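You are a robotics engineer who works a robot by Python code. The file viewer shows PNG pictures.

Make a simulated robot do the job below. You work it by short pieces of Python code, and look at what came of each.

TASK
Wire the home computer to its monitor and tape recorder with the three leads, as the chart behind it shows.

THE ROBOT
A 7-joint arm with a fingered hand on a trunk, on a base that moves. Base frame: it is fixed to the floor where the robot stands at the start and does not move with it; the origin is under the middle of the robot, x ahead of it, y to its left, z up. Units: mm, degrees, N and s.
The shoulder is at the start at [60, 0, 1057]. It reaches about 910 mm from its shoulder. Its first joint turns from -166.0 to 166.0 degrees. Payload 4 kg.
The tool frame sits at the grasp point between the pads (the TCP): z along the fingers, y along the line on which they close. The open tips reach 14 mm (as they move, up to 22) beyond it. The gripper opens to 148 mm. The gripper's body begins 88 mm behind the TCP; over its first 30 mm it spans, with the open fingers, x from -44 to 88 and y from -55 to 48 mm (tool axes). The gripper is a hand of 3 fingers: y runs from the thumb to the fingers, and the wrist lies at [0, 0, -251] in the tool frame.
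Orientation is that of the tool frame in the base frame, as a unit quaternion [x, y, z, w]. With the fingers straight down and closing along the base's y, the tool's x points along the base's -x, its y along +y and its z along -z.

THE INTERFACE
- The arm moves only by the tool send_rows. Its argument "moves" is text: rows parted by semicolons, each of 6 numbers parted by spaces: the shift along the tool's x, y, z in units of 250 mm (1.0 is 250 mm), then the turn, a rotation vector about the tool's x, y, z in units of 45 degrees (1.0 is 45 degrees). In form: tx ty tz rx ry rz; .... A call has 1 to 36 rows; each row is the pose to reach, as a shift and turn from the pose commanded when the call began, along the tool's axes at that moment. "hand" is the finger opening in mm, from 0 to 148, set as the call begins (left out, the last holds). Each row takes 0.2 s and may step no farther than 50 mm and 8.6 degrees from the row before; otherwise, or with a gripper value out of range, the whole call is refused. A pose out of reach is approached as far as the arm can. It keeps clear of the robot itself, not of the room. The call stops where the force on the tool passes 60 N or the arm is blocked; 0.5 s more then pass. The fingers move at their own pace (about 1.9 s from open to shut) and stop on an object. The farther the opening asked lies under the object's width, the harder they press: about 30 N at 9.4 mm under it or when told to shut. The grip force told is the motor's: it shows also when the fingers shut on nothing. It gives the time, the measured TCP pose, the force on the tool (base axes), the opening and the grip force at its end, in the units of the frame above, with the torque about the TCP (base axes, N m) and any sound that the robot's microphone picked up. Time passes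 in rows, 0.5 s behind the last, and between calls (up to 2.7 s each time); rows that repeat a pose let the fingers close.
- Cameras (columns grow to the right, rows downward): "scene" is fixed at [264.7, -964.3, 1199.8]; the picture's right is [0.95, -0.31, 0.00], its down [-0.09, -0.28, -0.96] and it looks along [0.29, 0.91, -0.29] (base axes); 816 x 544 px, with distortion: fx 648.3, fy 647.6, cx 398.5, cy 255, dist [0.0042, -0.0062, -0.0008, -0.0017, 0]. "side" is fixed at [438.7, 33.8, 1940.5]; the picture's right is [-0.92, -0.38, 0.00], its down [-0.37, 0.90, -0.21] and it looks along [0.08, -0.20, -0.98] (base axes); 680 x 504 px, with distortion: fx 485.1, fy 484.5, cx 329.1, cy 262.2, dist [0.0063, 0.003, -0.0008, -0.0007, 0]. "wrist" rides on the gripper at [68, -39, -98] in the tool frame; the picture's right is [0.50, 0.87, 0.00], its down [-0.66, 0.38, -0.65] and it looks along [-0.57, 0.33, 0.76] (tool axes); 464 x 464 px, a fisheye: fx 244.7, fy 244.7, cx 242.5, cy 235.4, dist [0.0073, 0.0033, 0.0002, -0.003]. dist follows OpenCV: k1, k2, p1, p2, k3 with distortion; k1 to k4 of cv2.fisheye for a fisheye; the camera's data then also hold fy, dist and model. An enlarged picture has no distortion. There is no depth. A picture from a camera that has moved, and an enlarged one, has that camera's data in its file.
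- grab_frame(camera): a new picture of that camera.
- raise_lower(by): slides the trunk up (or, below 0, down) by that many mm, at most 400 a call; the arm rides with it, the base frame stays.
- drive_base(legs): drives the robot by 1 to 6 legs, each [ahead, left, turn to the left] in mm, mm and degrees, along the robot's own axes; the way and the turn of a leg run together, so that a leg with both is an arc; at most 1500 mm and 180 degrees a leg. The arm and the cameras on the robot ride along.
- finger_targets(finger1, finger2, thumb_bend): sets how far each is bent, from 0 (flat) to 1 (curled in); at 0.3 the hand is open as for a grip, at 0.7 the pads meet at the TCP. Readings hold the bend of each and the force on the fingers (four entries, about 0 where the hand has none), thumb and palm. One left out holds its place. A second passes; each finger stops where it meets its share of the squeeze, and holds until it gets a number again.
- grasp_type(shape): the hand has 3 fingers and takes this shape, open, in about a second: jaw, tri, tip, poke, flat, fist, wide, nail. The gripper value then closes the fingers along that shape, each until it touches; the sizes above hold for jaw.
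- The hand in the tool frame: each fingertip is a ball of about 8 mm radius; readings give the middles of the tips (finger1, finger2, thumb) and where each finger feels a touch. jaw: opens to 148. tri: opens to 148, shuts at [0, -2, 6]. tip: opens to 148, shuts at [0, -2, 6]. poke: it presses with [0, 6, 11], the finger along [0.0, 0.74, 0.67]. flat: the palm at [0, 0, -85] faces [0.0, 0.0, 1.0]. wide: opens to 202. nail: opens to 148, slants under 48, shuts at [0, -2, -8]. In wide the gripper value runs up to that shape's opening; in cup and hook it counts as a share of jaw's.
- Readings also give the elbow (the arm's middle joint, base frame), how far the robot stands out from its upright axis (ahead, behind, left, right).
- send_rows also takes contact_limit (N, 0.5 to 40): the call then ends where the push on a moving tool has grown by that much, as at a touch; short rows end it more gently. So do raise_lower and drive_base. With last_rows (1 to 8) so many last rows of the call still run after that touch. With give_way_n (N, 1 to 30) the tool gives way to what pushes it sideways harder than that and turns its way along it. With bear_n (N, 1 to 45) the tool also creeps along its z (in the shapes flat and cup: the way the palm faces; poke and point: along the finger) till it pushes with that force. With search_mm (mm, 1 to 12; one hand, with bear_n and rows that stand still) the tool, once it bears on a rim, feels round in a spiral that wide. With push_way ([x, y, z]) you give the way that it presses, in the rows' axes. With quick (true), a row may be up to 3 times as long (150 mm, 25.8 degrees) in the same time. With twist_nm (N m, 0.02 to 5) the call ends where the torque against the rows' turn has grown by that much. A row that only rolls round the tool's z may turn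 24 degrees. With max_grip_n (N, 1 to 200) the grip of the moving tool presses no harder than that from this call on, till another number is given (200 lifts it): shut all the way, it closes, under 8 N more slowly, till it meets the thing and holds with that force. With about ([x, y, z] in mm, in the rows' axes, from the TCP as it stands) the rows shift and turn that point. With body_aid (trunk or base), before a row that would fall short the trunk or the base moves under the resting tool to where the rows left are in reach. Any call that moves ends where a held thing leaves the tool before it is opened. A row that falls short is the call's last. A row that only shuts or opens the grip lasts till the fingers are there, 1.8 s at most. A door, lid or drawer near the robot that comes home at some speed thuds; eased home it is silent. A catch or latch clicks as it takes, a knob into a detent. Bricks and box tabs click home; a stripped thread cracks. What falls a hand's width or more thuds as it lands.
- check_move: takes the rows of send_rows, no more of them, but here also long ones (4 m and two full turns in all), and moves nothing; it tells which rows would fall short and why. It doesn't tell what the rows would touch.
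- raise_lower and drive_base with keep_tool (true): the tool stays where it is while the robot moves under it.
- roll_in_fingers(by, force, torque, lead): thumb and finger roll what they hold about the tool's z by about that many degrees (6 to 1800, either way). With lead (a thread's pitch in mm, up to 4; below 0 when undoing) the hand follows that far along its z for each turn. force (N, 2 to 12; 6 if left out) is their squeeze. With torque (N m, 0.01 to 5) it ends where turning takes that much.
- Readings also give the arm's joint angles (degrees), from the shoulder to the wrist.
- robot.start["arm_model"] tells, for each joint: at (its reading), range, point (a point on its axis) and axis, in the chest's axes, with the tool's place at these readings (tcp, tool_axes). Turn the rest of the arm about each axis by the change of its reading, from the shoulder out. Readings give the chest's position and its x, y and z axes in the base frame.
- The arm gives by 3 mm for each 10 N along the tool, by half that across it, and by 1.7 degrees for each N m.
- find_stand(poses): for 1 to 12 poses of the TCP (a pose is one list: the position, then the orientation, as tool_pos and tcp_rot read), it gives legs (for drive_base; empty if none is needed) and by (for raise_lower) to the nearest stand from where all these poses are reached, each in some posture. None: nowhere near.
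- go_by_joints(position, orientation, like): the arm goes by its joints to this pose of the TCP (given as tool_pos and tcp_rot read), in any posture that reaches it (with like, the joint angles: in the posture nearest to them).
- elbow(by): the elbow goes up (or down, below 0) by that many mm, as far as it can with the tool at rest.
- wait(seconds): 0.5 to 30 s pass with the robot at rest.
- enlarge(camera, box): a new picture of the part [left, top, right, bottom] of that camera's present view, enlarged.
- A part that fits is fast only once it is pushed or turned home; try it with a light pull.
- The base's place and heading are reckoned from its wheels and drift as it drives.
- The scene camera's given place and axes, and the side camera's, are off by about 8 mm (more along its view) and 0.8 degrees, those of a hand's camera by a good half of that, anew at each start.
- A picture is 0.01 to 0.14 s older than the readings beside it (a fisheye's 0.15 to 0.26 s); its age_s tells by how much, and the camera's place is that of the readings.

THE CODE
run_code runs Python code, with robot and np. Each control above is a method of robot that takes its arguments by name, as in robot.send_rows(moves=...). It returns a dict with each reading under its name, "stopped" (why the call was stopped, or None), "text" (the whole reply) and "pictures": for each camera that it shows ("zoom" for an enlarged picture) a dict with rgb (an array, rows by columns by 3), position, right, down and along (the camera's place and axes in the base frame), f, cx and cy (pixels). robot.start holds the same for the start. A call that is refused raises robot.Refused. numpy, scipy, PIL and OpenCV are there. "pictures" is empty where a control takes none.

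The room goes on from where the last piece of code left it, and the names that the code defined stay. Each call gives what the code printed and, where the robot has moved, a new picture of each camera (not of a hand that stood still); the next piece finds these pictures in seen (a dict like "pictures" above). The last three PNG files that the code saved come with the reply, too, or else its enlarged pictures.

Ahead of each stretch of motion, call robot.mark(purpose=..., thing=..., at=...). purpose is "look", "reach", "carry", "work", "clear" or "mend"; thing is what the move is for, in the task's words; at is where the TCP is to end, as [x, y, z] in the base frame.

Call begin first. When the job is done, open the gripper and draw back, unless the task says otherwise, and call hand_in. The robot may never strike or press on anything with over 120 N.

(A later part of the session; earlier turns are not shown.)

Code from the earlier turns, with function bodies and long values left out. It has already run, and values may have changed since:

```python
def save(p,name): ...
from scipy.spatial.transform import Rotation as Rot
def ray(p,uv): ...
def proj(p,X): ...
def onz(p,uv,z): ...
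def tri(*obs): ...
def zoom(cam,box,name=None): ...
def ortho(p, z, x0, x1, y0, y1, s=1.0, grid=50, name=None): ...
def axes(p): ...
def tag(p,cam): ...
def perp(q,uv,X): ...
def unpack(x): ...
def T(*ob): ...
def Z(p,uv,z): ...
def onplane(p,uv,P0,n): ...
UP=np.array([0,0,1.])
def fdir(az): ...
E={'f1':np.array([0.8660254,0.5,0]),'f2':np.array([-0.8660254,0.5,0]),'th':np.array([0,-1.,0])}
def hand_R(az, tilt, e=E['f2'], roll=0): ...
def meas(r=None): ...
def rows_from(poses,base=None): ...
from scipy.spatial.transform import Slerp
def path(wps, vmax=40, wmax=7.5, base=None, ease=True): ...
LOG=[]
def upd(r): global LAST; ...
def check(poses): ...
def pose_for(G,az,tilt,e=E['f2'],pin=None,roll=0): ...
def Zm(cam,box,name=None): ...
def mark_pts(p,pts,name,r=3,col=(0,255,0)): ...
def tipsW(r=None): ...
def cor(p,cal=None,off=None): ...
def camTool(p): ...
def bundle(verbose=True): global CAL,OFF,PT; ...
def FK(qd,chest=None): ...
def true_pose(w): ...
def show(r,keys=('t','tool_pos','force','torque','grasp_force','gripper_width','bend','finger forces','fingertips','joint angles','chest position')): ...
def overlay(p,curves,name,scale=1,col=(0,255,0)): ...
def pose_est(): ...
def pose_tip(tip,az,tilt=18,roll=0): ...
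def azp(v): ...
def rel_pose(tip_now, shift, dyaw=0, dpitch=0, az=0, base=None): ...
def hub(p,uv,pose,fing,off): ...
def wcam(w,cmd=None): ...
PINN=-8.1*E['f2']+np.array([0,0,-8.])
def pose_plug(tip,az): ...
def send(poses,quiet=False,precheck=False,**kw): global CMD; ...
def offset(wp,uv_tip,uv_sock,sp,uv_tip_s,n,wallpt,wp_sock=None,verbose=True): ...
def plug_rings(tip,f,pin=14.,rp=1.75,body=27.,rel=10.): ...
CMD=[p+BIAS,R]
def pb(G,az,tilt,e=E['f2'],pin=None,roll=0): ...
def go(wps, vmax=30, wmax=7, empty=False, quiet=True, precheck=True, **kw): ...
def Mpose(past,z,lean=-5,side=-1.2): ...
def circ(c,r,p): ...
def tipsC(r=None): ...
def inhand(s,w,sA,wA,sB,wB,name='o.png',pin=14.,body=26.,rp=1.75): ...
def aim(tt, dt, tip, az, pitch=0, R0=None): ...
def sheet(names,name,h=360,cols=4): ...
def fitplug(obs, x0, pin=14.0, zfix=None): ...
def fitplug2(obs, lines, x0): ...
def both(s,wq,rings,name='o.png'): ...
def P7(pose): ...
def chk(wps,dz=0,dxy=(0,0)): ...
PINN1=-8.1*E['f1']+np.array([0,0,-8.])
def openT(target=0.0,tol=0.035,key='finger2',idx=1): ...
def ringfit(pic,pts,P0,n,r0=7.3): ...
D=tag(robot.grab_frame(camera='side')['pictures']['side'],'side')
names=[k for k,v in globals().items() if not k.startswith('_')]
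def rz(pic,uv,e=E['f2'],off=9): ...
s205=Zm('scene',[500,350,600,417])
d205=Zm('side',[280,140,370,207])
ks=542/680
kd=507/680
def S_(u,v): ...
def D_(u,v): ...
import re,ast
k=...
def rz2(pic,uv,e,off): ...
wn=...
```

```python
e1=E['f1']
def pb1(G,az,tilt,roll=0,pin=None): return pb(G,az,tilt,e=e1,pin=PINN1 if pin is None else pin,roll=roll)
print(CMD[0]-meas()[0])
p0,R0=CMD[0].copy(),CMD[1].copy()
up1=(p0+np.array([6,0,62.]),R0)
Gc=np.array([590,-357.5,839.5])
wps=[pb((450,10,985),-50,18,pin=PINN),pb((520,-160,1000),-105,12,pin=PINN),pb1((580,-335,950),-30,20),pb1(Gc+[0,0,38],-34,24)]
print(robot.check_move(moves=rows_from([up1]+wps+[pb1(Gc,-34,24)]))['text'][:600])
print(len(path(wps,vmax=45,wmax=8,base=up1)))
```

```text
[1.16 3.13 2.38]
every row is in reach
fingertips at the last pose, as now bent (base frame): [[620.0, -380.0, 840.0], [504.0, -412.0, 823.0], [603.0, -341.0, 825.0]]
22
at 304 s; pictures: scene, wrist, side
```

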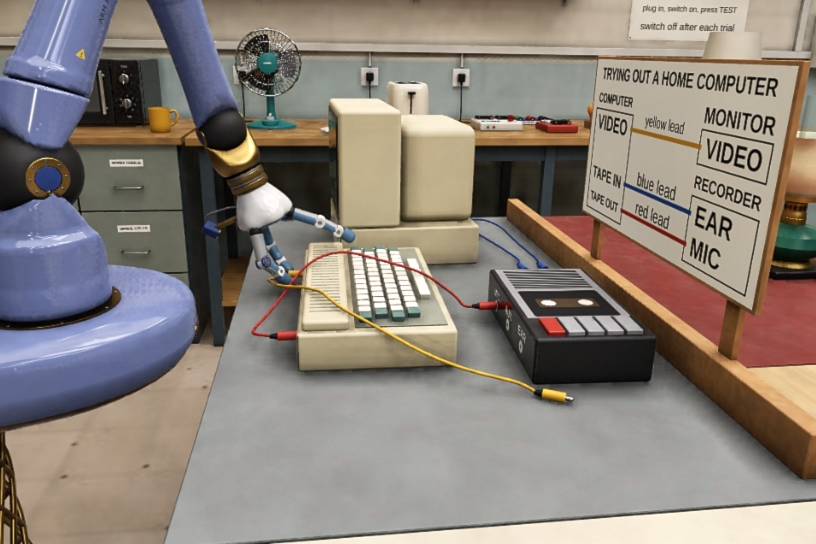

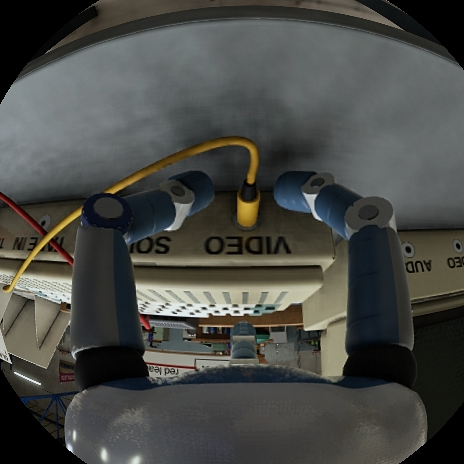

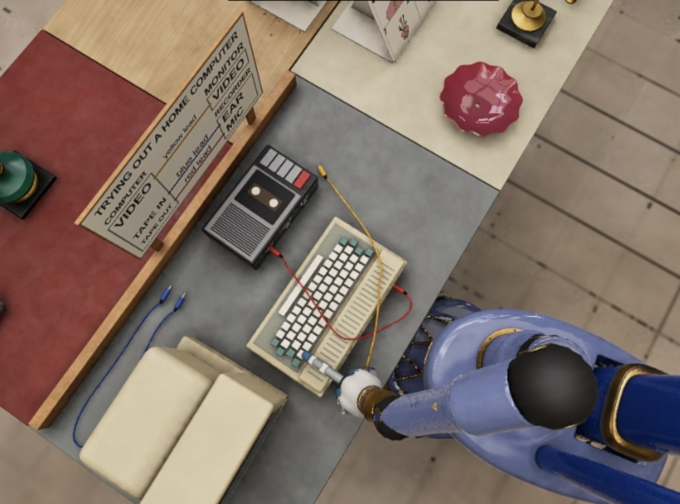

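```python
BIAS=np.array([0.5,2.5,3.0])
end=pb1(Gc+[0,0,36],-34,24)
sl=Slerp([0,1],Rot.from_matrix([R0,end[1]]))
wps=[(np.array([445,20,980.]),sl(0.15).as_matrix()),(np.array([515,-160,995.]),sl(0.55).as_matrix()),(np.array([585,-335,945.]),sl(0.96).as_matrix()),end]
robot.mark(purpose='clear',thing='yellow plug in computer VIDEO',at=[411,57,917])
r=send(path([up1],vmax=24,ease=False),quiet=True,precheck=True)
robot.mark(purpose='reach',thing='yellow lead, free end',at=[round(v) for v in end[0]-BIAS])
r=go(wps,vmax=42,wmax=8,empty=True,hand=20); show(r); print(CMD[0]-meas()[0]); print(tipsW())
s206=Zm('scene',[470,320,600,407]); w206=Zm('wrist',[150,130,350,330]); sheet(['s206','w206'],'a.png',h=680,cols=2)
```

```text
t 309.3 | tool_pos [600.3, -365.5, 869.8] | force [-0.2, 0.3, 0.8] | torque [0.01, -0.03, -0.01] | grasp_force 0.0 | gripper_width 19.3 | bend [0.7, 0.7, 0.58] | finger forces [0.0, 0.0, 0.0, 0.0, 0.1, 0.0] | fingertips [[15.3, 9.7, -7.6], [-16.4, 9.3, -7.7], [-0.2, -17.8, -8.4]] | joint angles [16.6, 36.9, -10.4, 99.6, 5.2, 20.8, 66.1] | chest position [19.3, -111.2, 1058.1]
[-0.97  4.54  4.69]
[[ 611.07 -373.68  884.05]
 [ 581.38 -372.31  873.03]
 [ 599.22 -346.26  873.81]]
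at 309 s; pictures: scene, wrist, side, a.png
```

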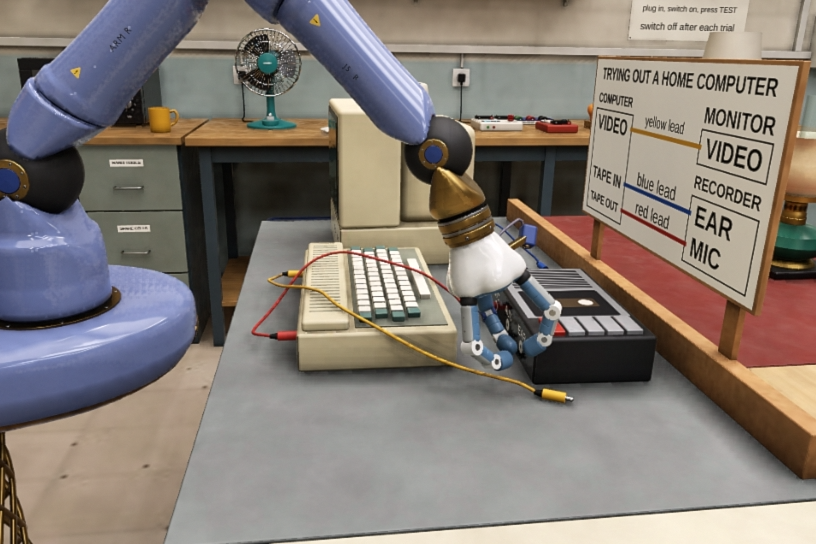

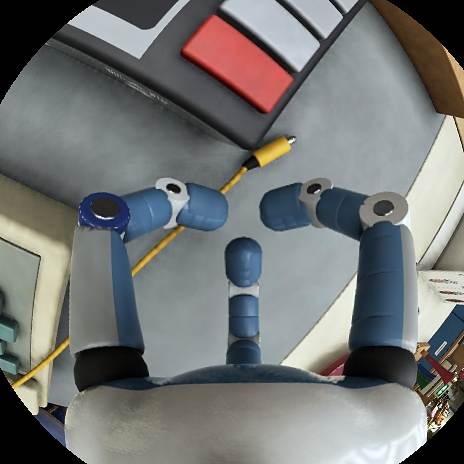

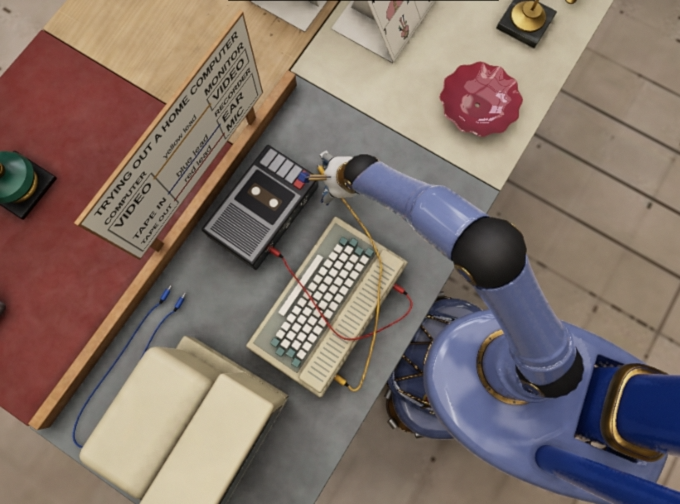

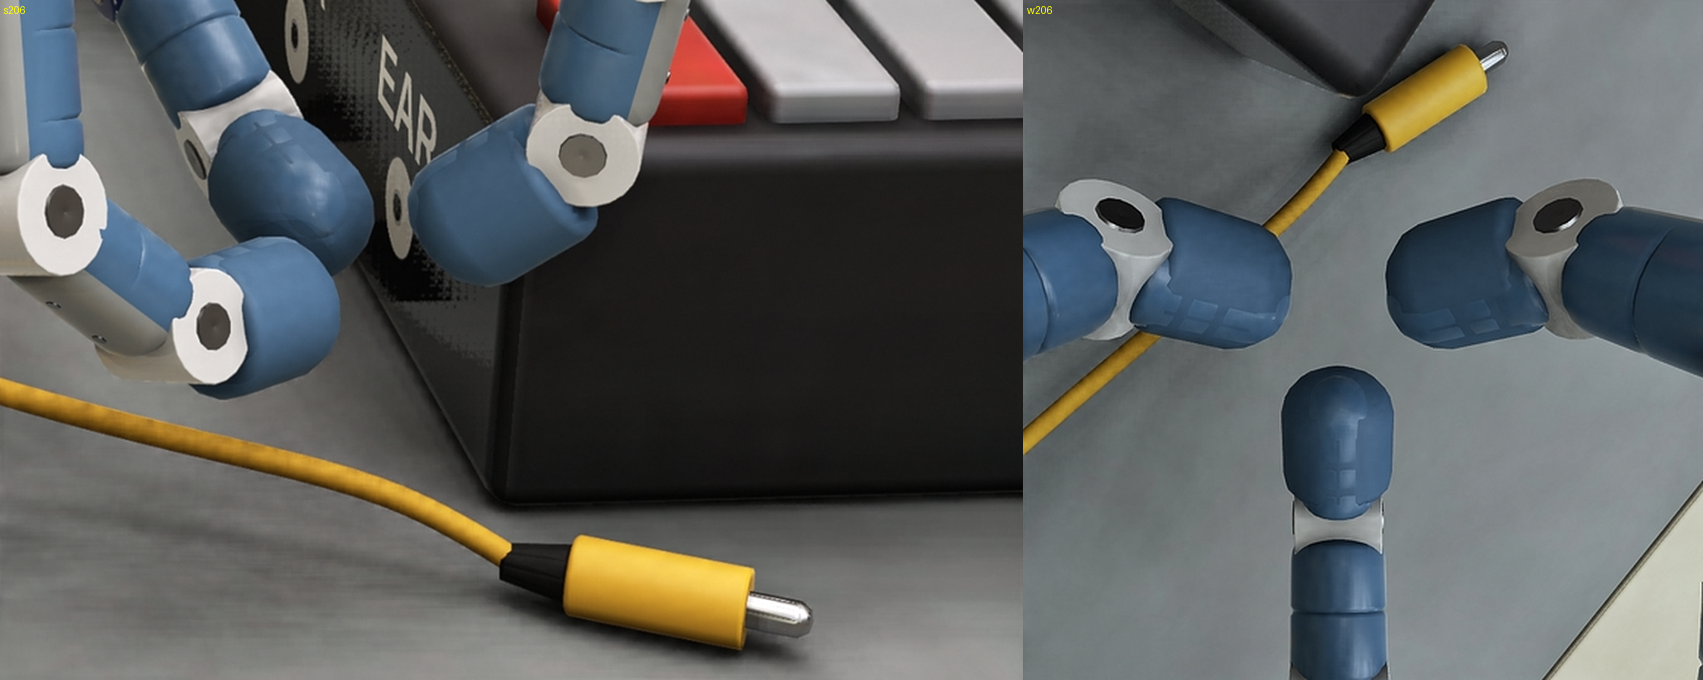

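```python
BIAS=np.array([-1.0,4.5,4.7])
out=np.array([-0.5,-0.866,0])
Gs=Gc+out*54+[0,0,-2]
robot.mark(purpose='work',thing='yellow lead, free end (sweep clear of the recorder)',at=[round(v) for v in pb1(Gs,-22,24)[0]-BIAS])
r=go([pb1(Gc+[0,0,3],-34,24),pb1(Gc+out*8,-33,24),pb1(Gs,-22,24)],vmax=12,wmax=5,empty=True); show(r); print(CMD[0]-meas()[0]); print(tipsW())
s207=Zm('scene',[470,340,600,427]); w207=Zm('wrist',[150,100,350,300]); sheet(['s207','w207'],'a.png',h=680,cols=2)
```

```text
t 311.5 | tool_pos [571.3, -406.4, 834.2] | force [0.1, 0.5, 0.6] | torque [-0.04, -0.01, -0.04] | grasp_force 0.0 | gripper_width 19.4 | bend [0.7, 0.7, 0.58] | finger forces [0.0, 0.0, 0.1, 0.0, 0.0, 0.1] | fingertips [[15.3, 9.7, -7.6], [-16.4, 9.3, -7.7], [-0.2, -17.8, -8.4]] | joint angles [37.4, 40.0, 5.7, 101.5, 3.2, 15.2, 45.6] | chest position [19.5, -111.2, 1058.0]
[0.58 2.65 3.99]
[[ 583.5  -412.12  848.49]
 [ 554.21 -417.01  837.39]
 [ 566.21 -387.8   838.16]]
at 312 s; pictures: scene, wrist, side, a.png
```

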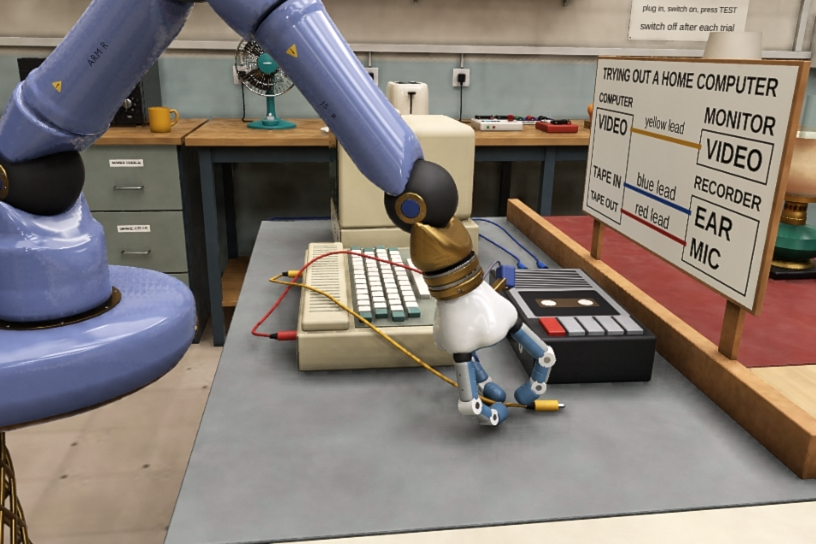

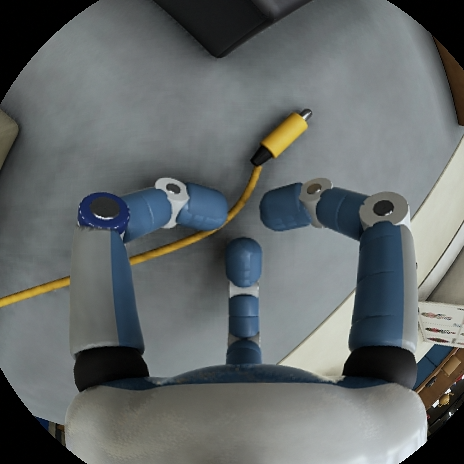

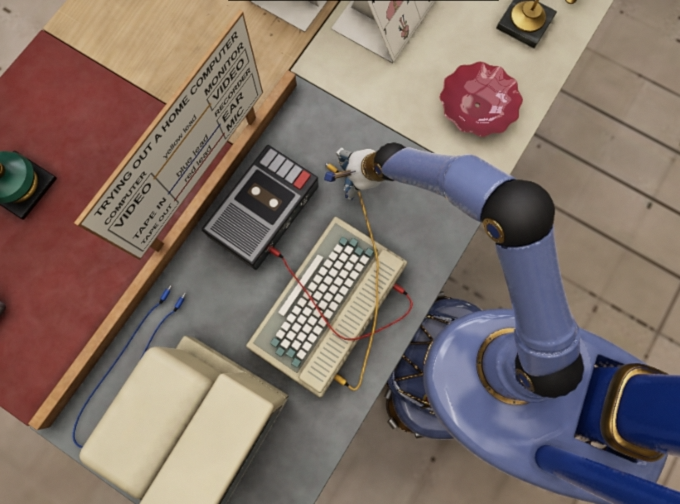

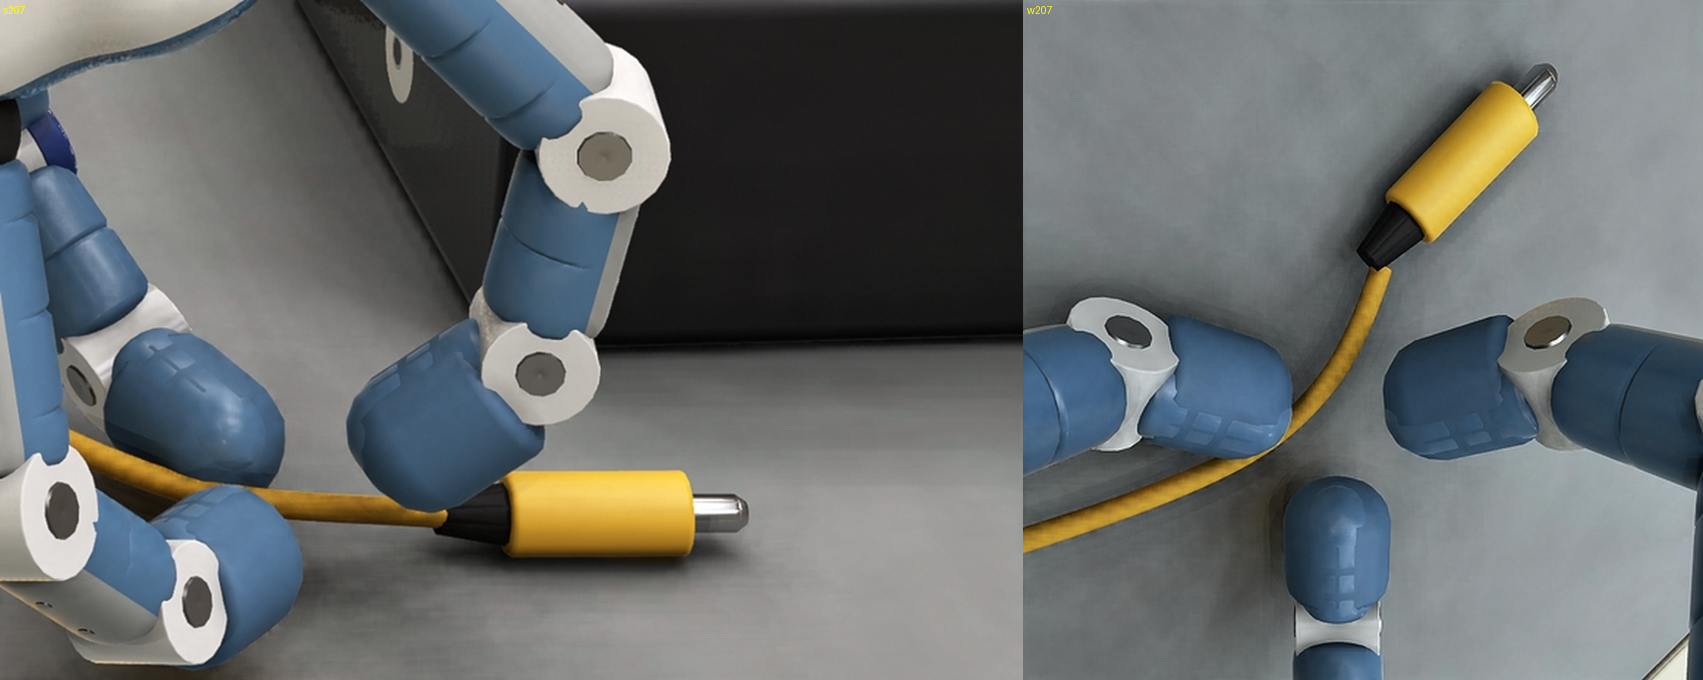

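```python
def SW(s,w,H=680,gap=None):
    ks=s['rgb'].shape[0]/H; kw=w['rgb'].shape[0]/H; ox=int(s['rgb'].shape[1]*H/s['rgb'].shape[0])
    return (lambda u,v:(s,((u+.5)*ks-.5,(v+.5)*ks-.5))),(lambda u,v:(w,((u-ox+.5)*kw-.5,(v+.5)*kw-.5)))
a,b=SW(s207,w207)
print(T(a(749,513),b(1551,66)),T(a(692,513),b(1517,106)),T(a(506,514),b(1409,218)),T(a(437,517),b(1372,257)))
tip,dv,res=fitplug2([a(749,513)+(0,),b(1551,66)+(0,),a(692,513)+(9,),a(506,514)+(35,),b(1372,257)+(45,)],[b(1463,161)+(1,)],[635,-420,826,-20,0]); print(tip,azp(dv),res)
both(s207,w207,plug_rings(tip,dv,9,2.75,26),'o.png')
print(Z(*b(1551,66),826),Z(*b(1372,257),826))
```

```text
(array([ 642.3, -410.5,  823.2]), array([0.9, 0.9])) (array([ 633.8, -409. ,  823.6]), array([0.9, 0.9])) (array([ 607.7, -402.7,  823.9]), array([1.3, 1.3])) (array([ 598.3, -400.6,  823.7]), array([1.7, 1.7]))
[ 642.18 -410.62  823.04] (np.float64(-12.83), np.float64(-1.54)) [ 0.7 -0.3  0.3 -0.9  0.2 -0.5  0.2 -0.   0.2  1.5 -0.6  0.4 -1.5  0.4 -0.3 -0.3]
[ 642.  -409.4  826. ] [ 599.7 -400.4  826. ]
at 312 s; pictures: o.png
```

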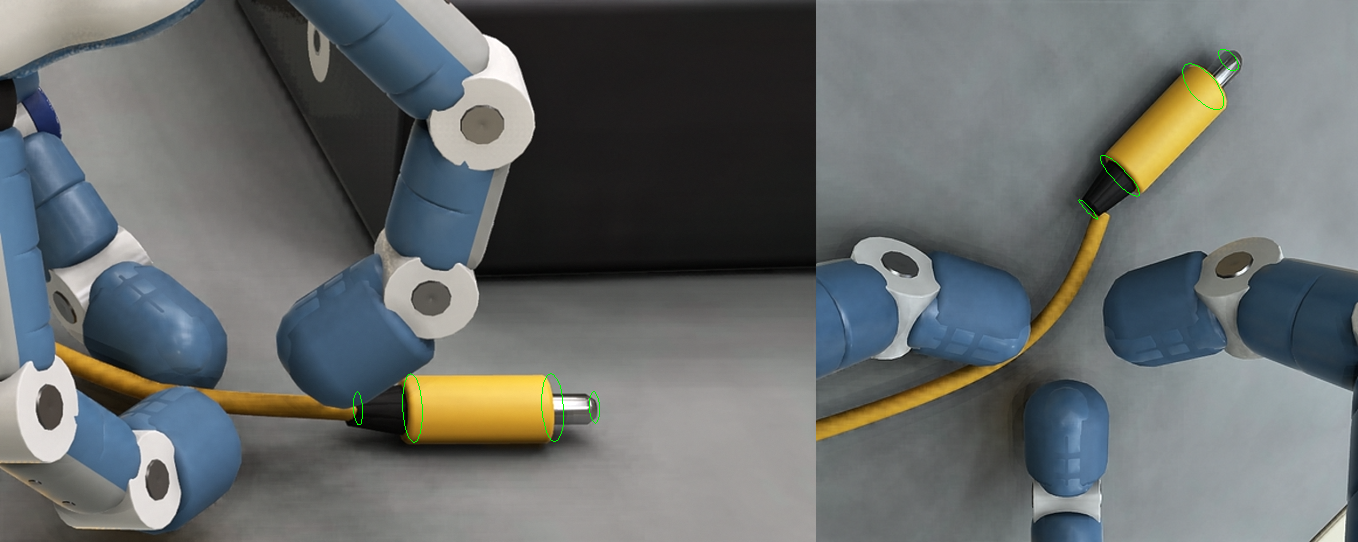

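```python
BIAS=np.array([0.3,3.0,4.1])
azp2=-12.5; tipY=np.array([642,-409.6,826.]); G=tipY-31.5*fdir(azp2); G[2]=833.5
robot.mark(purpose='reach',thing='yellow plug, free end',at=[round(v) for v in pb1(G,azp2,24)[0]-BIAS])
r=go([pb1(G-24*fdir(azp2)+[0,-2,3.5],-16,24),pb1(G,azp2,24)],vmax=10,wmax=4,empty=True,hand=23); show(r); print(CMD[0]-meas()[0]); print(tipsW())
s208=Zm('scene',[500,365,590,425]); w208=Zm('wrist',[180,160,310,290]); sheet(['s208','w208'],'a.png',h=680,cols=2)
```

```text
t 313.4 | tool_pos [620.4, -406.1, 831.2] | force [-0.2, -1.2, 0.2] | torque [0.01, -0.02, -0.02] | grasp_force 0.1 | gripper_width 22.7 | bend [0.69, 0.7, 0.57] | finger forces [0.1, 0.0, 0.0, 0.0, 0.1, 0.1] | fingertips [[16.7, 10.2, -8.0], [-15.7, 10.1, -8.0], [0.2, -18.6, -8.2]] | joint angles [39.4, 46.6, 10.8, 89.5, 1.3, 22.1, 38.3] | chest position [19.4, -111.3, 1058.0]
[1.55 4.01 2.39]
[[ 634.6  -409.82  846.42]
 [ 606.01 -419.92  835.  ]
 [ 612.54 -387.76  835.08]]
at 314 s; pictures: scene, wrist, side, a.png
```

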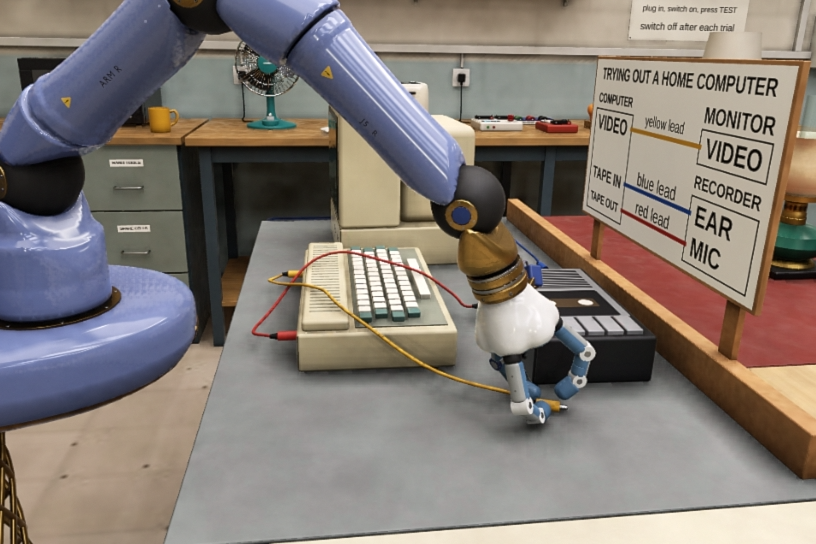

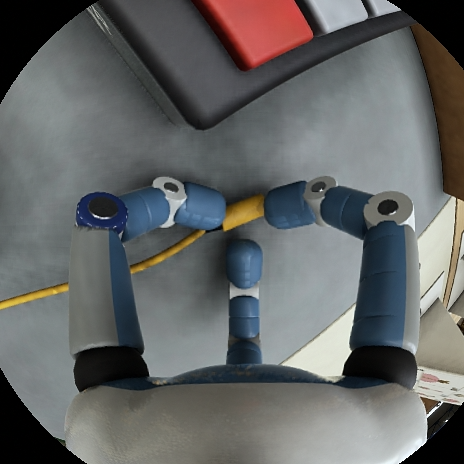

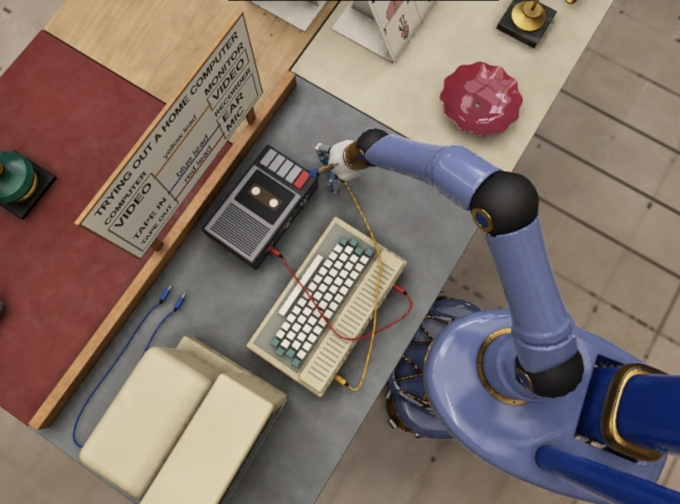

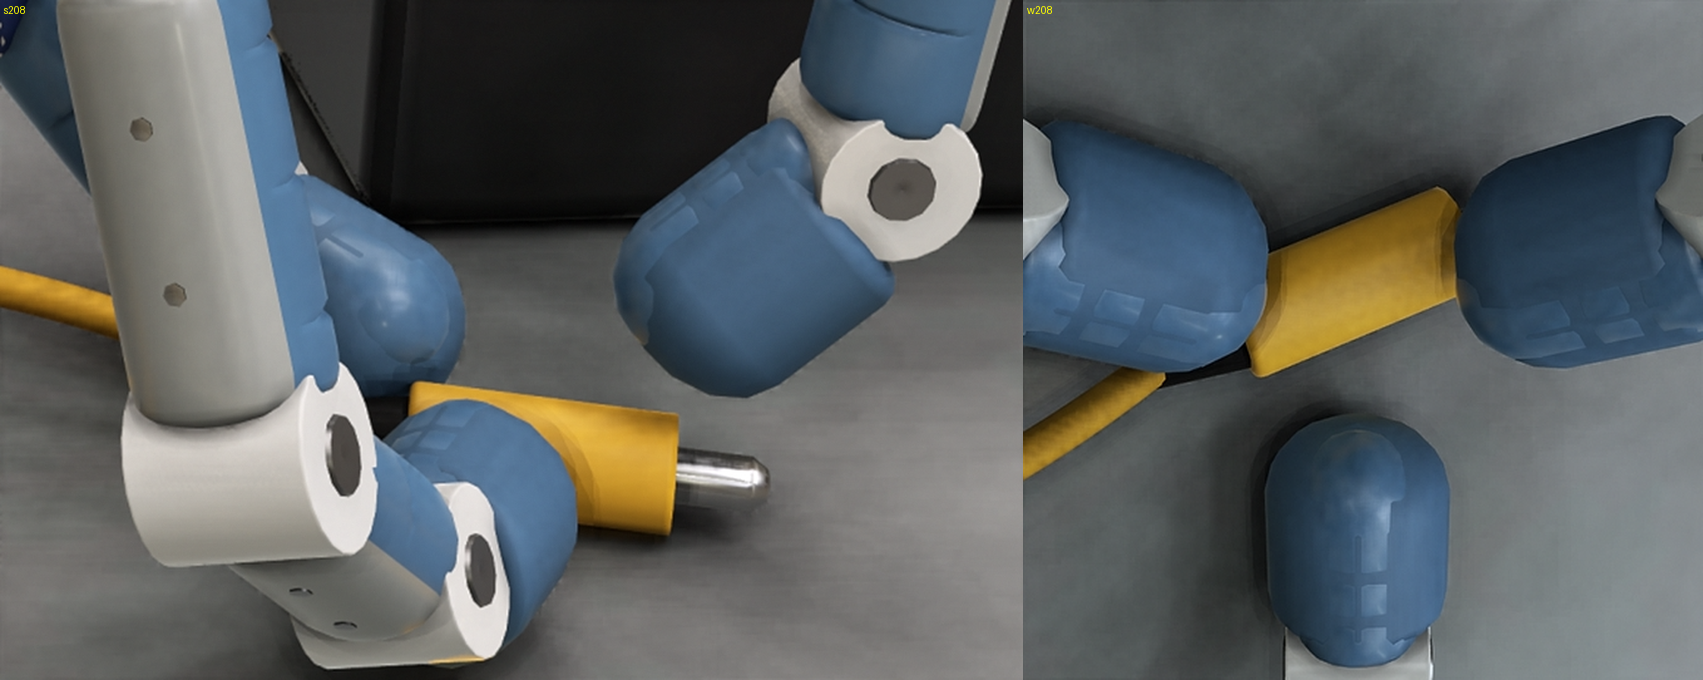

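```python
a,b=SW(s208,w208)
tip,dv,res=fitplug2([a(770,481)+(0,),a(675,474)+(9,),a(413,442)+(35,)],[b(1360,279)+(1,),b(1420,252)+(1,),b(1300,305)+(1,)],[640,-415,826,-30,0]); print(tip,azp(dv),res)
both(s208,w208,plug_rings(tip,dv,9,2.75,26),'o.png')
print(Z(*a(770,481),826),Z(*a(675,474),826),Z(*a(413,442),826),Z(*b(1420,252),826),Z(*b(1300,305),826))
tw=tipsW(); mid=(tw[1]+tw[2])/2; print(mid,(tip-mid)@dv-9,(tip-mid)@np.cross(UP,dv))
```

```text
[ 640.83 -416.58  823.92] (np.float64(-27.85), np.float64(-0.22)) [ 0.  -0.1 -0.1  0.2 -0.   0.2 -0.3  0.1 -0.1 -0.  -0.   0.1]
[ 638.9 -419.3  826. ] [ 630.5 -415.6  826. ] [ 608.4 -403.2  826. ] [ 629.4 -409.4  826. ] [ 616.9 -402.7  826. ]
[ 609.27 -403.84  835.04] 24.895977090185475 3.475160635247858
at 314 s; pictures: o.png
```

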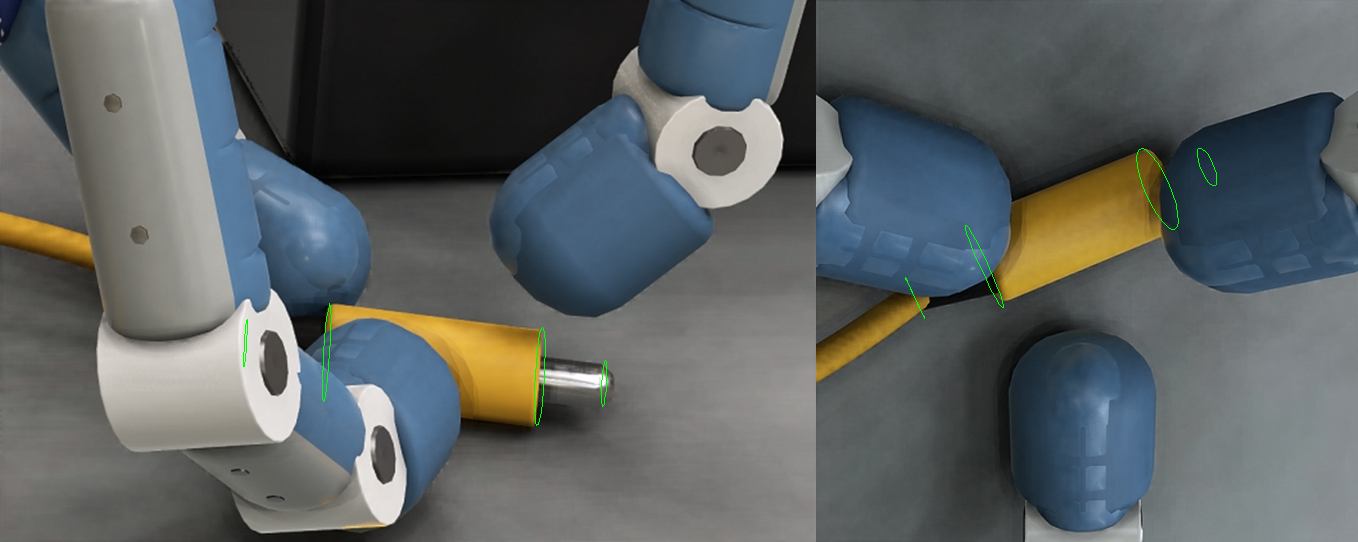

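```python
BIAS=np.array([1.0,3.6,3.0])
G=tip-(9+22.5)*dv; G[2]=831.5; azh=-22
robot.mark(purpose='reach',thing='yellow plug, free end',at=[round(v) for v in pb1(G-[0,0,3],azh,24)[0]-BIAS])
pa=path([pb1(G+[0,0,1],azh,24)],vmax=6,wmax=3.5,ease=False)+[pb1(G-[0,0,z],azh,24) for z in (0.5,2,3.5,5,6.5)]
r=send(pa,contact_limit=2.5); tw=tipsW(); print(tw); mid=(tw[1]+tw[2])/2; print(mid,(tip-mid)@dv-9,(tip-mid)@np.cross(UP,dv))
s209=Zm('scene',[500,365,590,425]); w209=Zm('wrist',[180,160,310,290]); both(s209,w209,plug_rings(tip,dv,9,2.75,26),'o.png')
```

```text
t 315.7 | tool_pos [624.4, -406.2, 825.6] | force [-0.2, 0.6, 2.2] | torque [0.02, 0.02, -0.02] | grasp_force 0.1 | gripper_width 22.6 | bend [0.69, 0.7, 0.57] | finger forces [0.1, 0.7, 0.0, 0.0, 1.0, 0.0] | fingertips [[16.7, 10.2, -8.0], [-15.7, 10.1, -8.0], [0.2, -18.6, -8.2]] | joint angles [32.2, 46.6, 3.3, 89.8, 3.2, 20.2, 48.8] | chest position [19.3, -111.2, 1058.0]
    touch: [-, [-21.8, 6.5, -1.1], [-5.4, -21.8, -1.6]]
    stopped in row 8: the force on the tool changed by as much as was asked; the commanded pose now lies on the row's line, as far along as the tool got
   meas-cmd [ 0.55 -3.94 -3.  ] [0.2  0.14 0.23]
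[[ 637.83 -412.12  840.81]
 [ 607.98 -417.52  829.43]
 [ 619.58 -386.83  829.46]]
[ 613.78 -402.18  829.44] 21.66213033117671 -0.09928730359693488
at 316 s; pictures: scene, wrist, side, o.png
```

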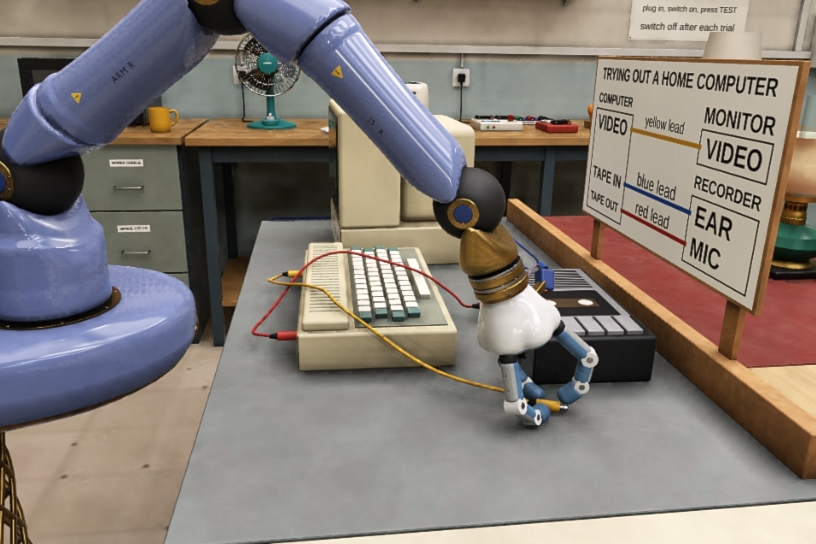

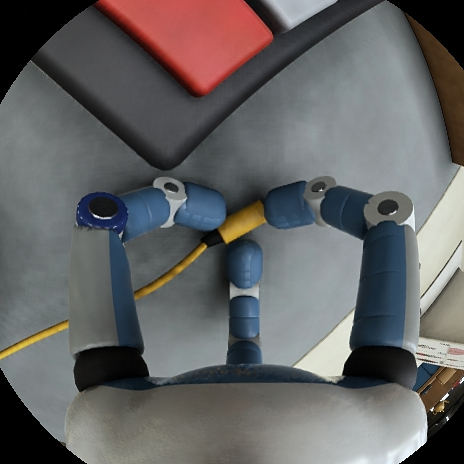

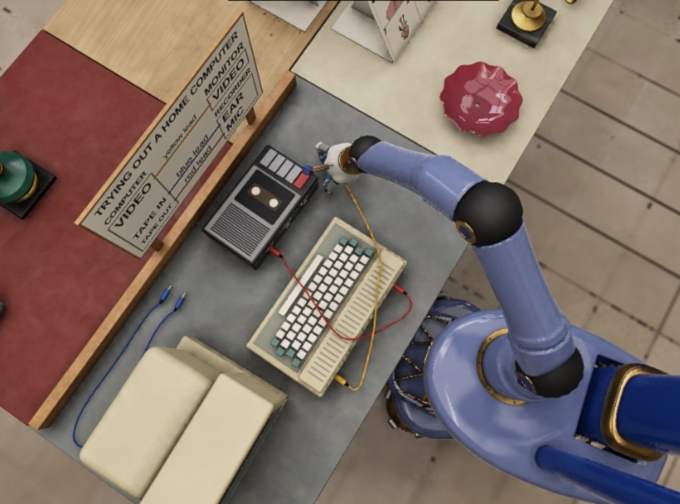

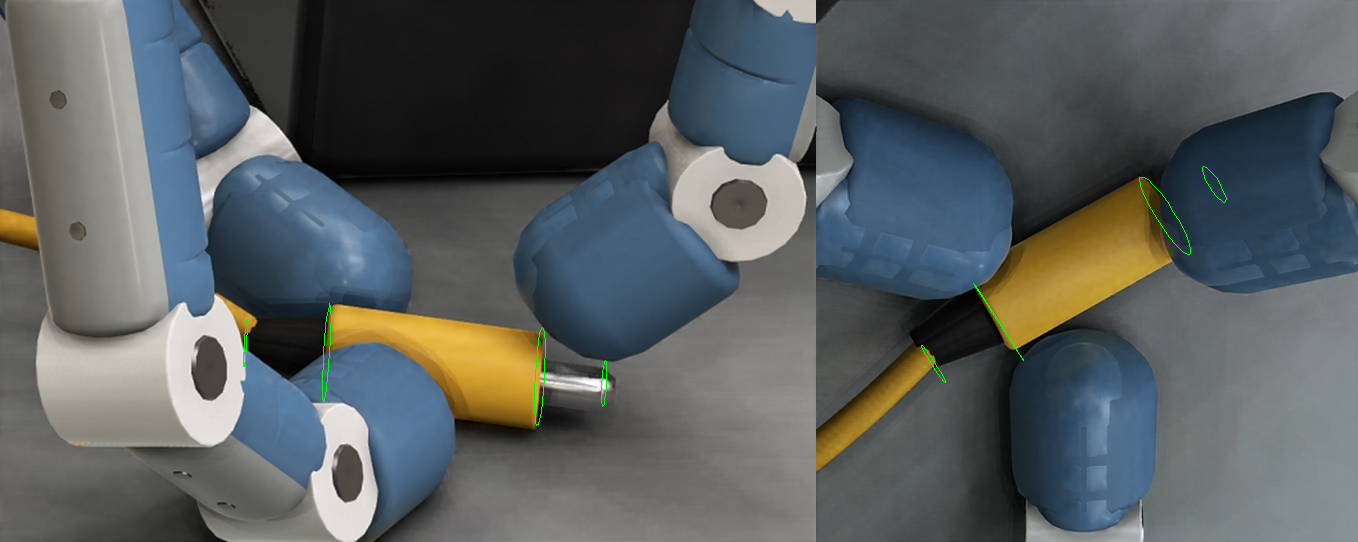

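```python
robot.mark(purpose='reach',thing='yellow plug, free end',at=[622,-405,825])
pz=(CMD[0]-2.2*fdir(azh),CMD[1]); dn=list(np.round(CMD[1].T@np.array([0,0,-1.]),4))
r=send([pz]*5,hand=0,max_grip_n=8,bear_n=3,push_way=dn); tw=tipsW(); print(tw); mid=(tw[1]+tw[2])/2; print(mid,(tip-mid)@dv-9,(tip-mid)@np.cross(UP,dv))
s210=Zm('scene',[500,365,590,425]); w210=Zm('wrist',[180,160,310,290]); both(s210,w210,plug_rings(tip,dv,9,2.75,26),'o.png')
```

```text
t 317.2 | tool_pos [624.2, -405.8, 823.8] | force [0.6, -0.5, 2.9] | torque [0.0, -0.04, -0.01] | grasp_force 7.8 | gripper_width 13.5 | bend [0.72, 0.72, 0.6] | finger forces [8.2, 5.9, 0.1, 0.0, 4.2, 0.1] | fingertips [[13.9, 7.3, -9.3], [-12.5, 6.7, -9.3], [0.2, -14.0, -8.4]] | joint angles [32.1, 46.5, 3.3, 90.2, 3.2, 19.8, 48.8] | chest position [19.4, -111.2, 1058.1]
    mean force: [0.76, -0.31, 2.12]
    touch: [[9.6, 5.4, -2.2], [-10.0, 0.9, -4.1], [-4.5, -7.2, -5.2]]
   meas-cmd [-1.  -3.6 -3. ] [0. 0. 0.]
[[ 634.25 -409.15  838.66]
 [ 609.89 -413.11  829.24]
 [ 619.74 -390.89  828.75]]
[ 614.82 -402.    828.99] 20.82734691159458 -0.7418370818007591
at 317 s; pictures: scene, wrist, side, o.png
```

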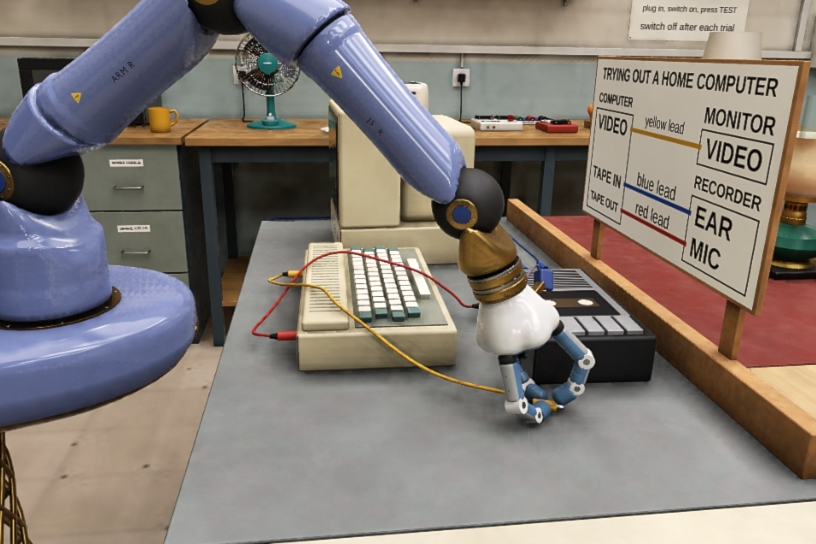

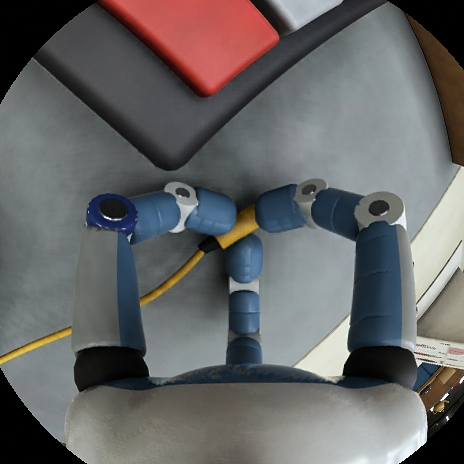

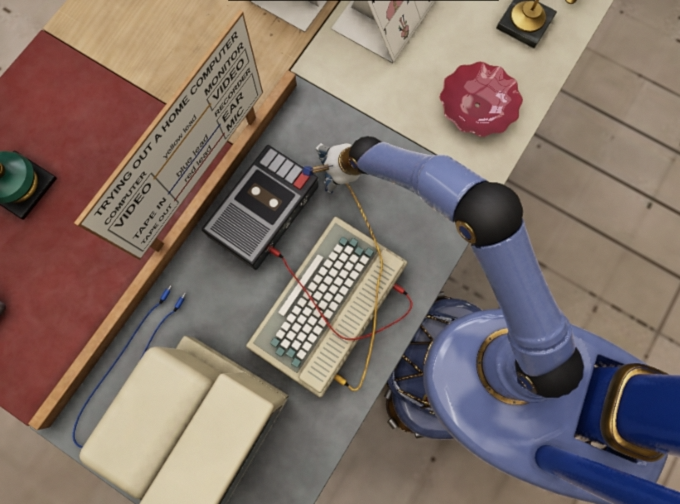

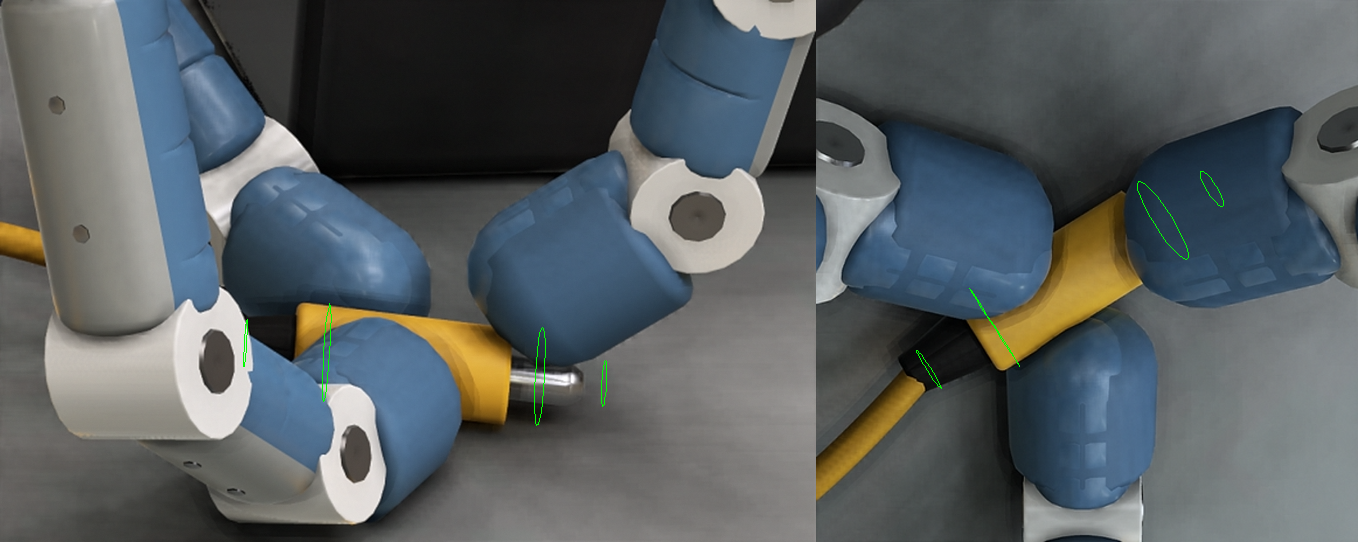

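```python
robot.mark(purpose='mend',thing='yellow plug, free end (grip farther back)',at=[619,-404,827])
p0,R0=CMD[0].copy(),CMD[1].copy(); f=fdir(-25)
r=send([(p0+[0,0,1.0],R0),(p0+[0,0,3.5],R0),(p0+[0,0,4]-2.5*f,R0),(p0+[0,0,4]-4.6*f,R0)],hand=18); tw=tipsW(); print(tw); mid=(tw[1]+tw[2])/2; print(mid,(tip-mid)@dv-9,(tip-mid)@np.cross(UP,dv))
s211=Zm('scene',[500,365,590,425]); w211=Zm('wrist',[180,160,310,290]); both(s211,w211,plug_rings(tip-3.8*dv,dv,9,2.75,26),'o.png')
```

```text
t 318.5 | tool_pos [618.1, -403.5, 827.2] | force [-0.9, 0.0, 0.5] | torque [0.01, -0.01, -0.02] | grasp_force 0.0 | gripper_width 18.5 | bend [0.71, 0.71, 0.58] | finger forces [0.0, 0.1, 0.0, 0.0, 0.1, 0.0] | fingertips [[13.8, 8.4, -8.3], [-14.5, 8.0, -7.0], [0.2, -17.3, -9.1]] | joint angles [32.3, 45.6, 3.4, 91.3, 3.3, 19.6, 48.6] | chest position [19.4, -111.2, 1058.0]
   meas-cmd [-2.93 -3.24 -3.6 ] [-0.12  0.1  -0.03]
[[ 628.57 -408.07  841.32]
 [ 602.96 -412.74  830.14]
 [ 613.05 -385.26  832.1 ]]
[ 608.   -399.    831.12] 28.26071318686717 -0.2101083353690594
at 319 s; pictures: scene, wrist, side, o.png
```

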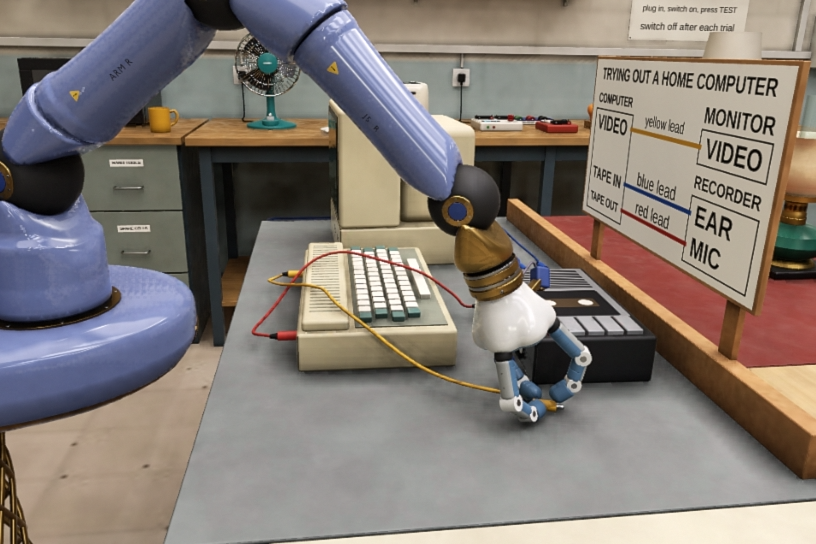

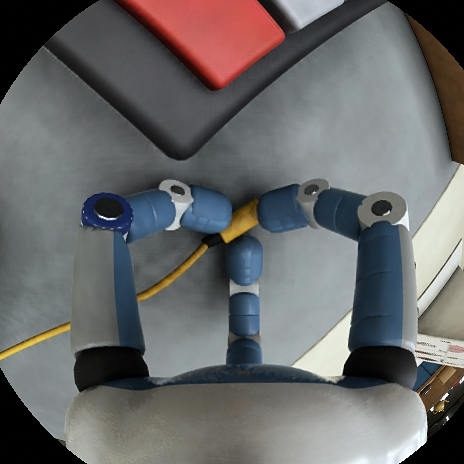

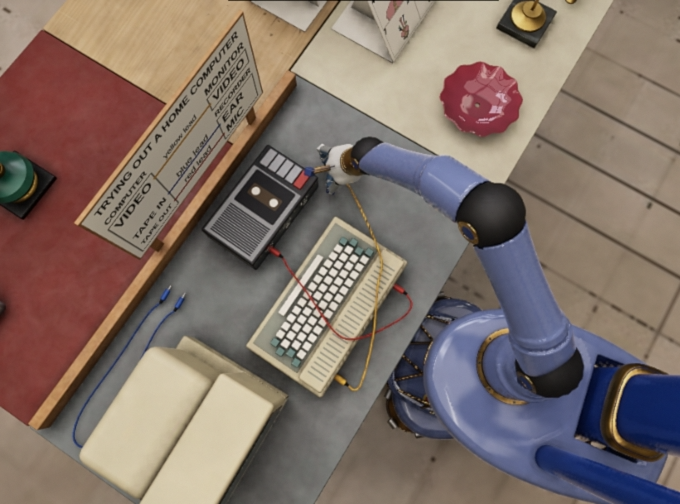

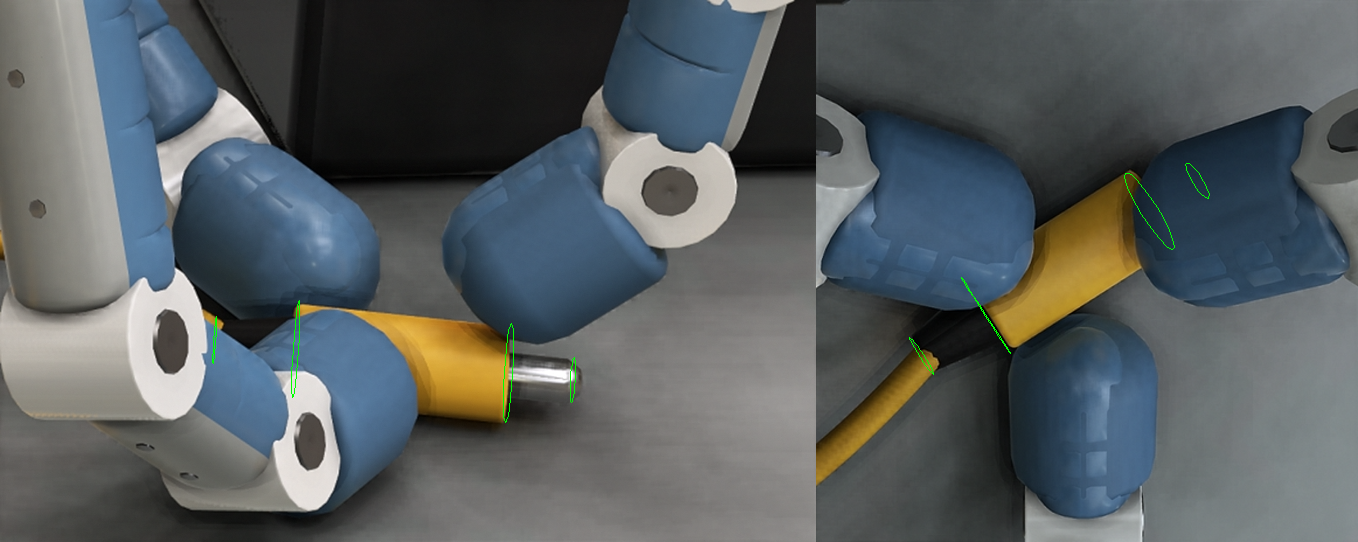

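```python
robot.mark(purpose='reach',thing='yellow plug, free end',at=[618,-403,824])
p0,R0=CMD[0].copy(),CMD[1].copy()
r=send([(p0,R0),(p0,R0),(p0-[0,0,1.2]+0.3*f,R0),(p0-[0,0,2.4]+0.5*f,R0)],hand=14.5)
r=send([tuple(CMD)]*4,hand=0,max_grip_n=8,bear_n=3,push_way=dn); tw=tipsW(); print(tw); mid=(tw[1]+tw[2])/2; print(mid,(tip-mid)@dv-9-3.8,(tip-mid)@np.cross(UP,dv))
s212=Zm('scene',[500,365,590,425]); w212=Zm('wrist',[180,160,310,290]); both(s212,w212,plug_rings(tip-3.8*dv,dv,9,2.75,26),'o.png')
```

```text
t 319.6 | tool_pos [620.0, -404.6, 826.2] | force [-0.9, 0.1, 3.3] | torque [0.01, 0.02, 0.02] | grasp_force 0.0 | gripper_width 14.9 | bend [0.72, 0.71, 0.6] | finger forces [2.9, 0.1, 0.1, 0.1, 0.2, 0.1] | fingertips [[12.6, 8.0, -9.3], [-12.5, 7.4, -8.5], [-0.6, -14.7, -8.2]] | joint angles [32.3, 45.7, 3.4, 91.3, 3.3, 19.4, 48.6] | chest position [19.2, -111.1, 1058.1]
    touch: [[7.8, 6.2, -1.8], -, -]
   meas-cmd [-1.48 -4.13 -2.2 ] [-0.21  0.09 -0.16]
t 320.9 | tool_pos [621.2, -403.6, 828.9] | force [1.8, -0.3, 5.4] | torque [-0.03, -0.01, -0.01] | grasp_force 7.9 | gripper_width 9.3 | bend [0.75, 0.72, 0.6] | finger forces [5.0, 2.1, 0.0, 0.0, 2.6, 0.1] | fingertips [[5.0, 2.4, -9.3], [-12.5, 7.4, -8.5], [-0.6, -14.7, -8.2]] | joint angles [32.3, 45.6, 3.3, 91.0, 3.3, 19.8, 48.6] | chest position [19.1, -111.0, 1058.1]
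    mean force: [0.61, -0.1, 6.25]
    touch: [[0.6, 1.7, -1.7], [-9.9, 0.8, -1.0], [-5.0, -8.9, -0.2]]
   meas-cmd [-1.  -3.6 -3. ] [0. 0. 0.]
[[ 622.54 -403.68  839.65]
 [ 607.25 -411.65  833.77]
 [ 616.05 -388.15  833.19]]
[ 611.65 -399.9   833.48] 20.82953778345834 -1.1169028411881823
at 321 s; pictures: scene, wrist, side, o.png
```

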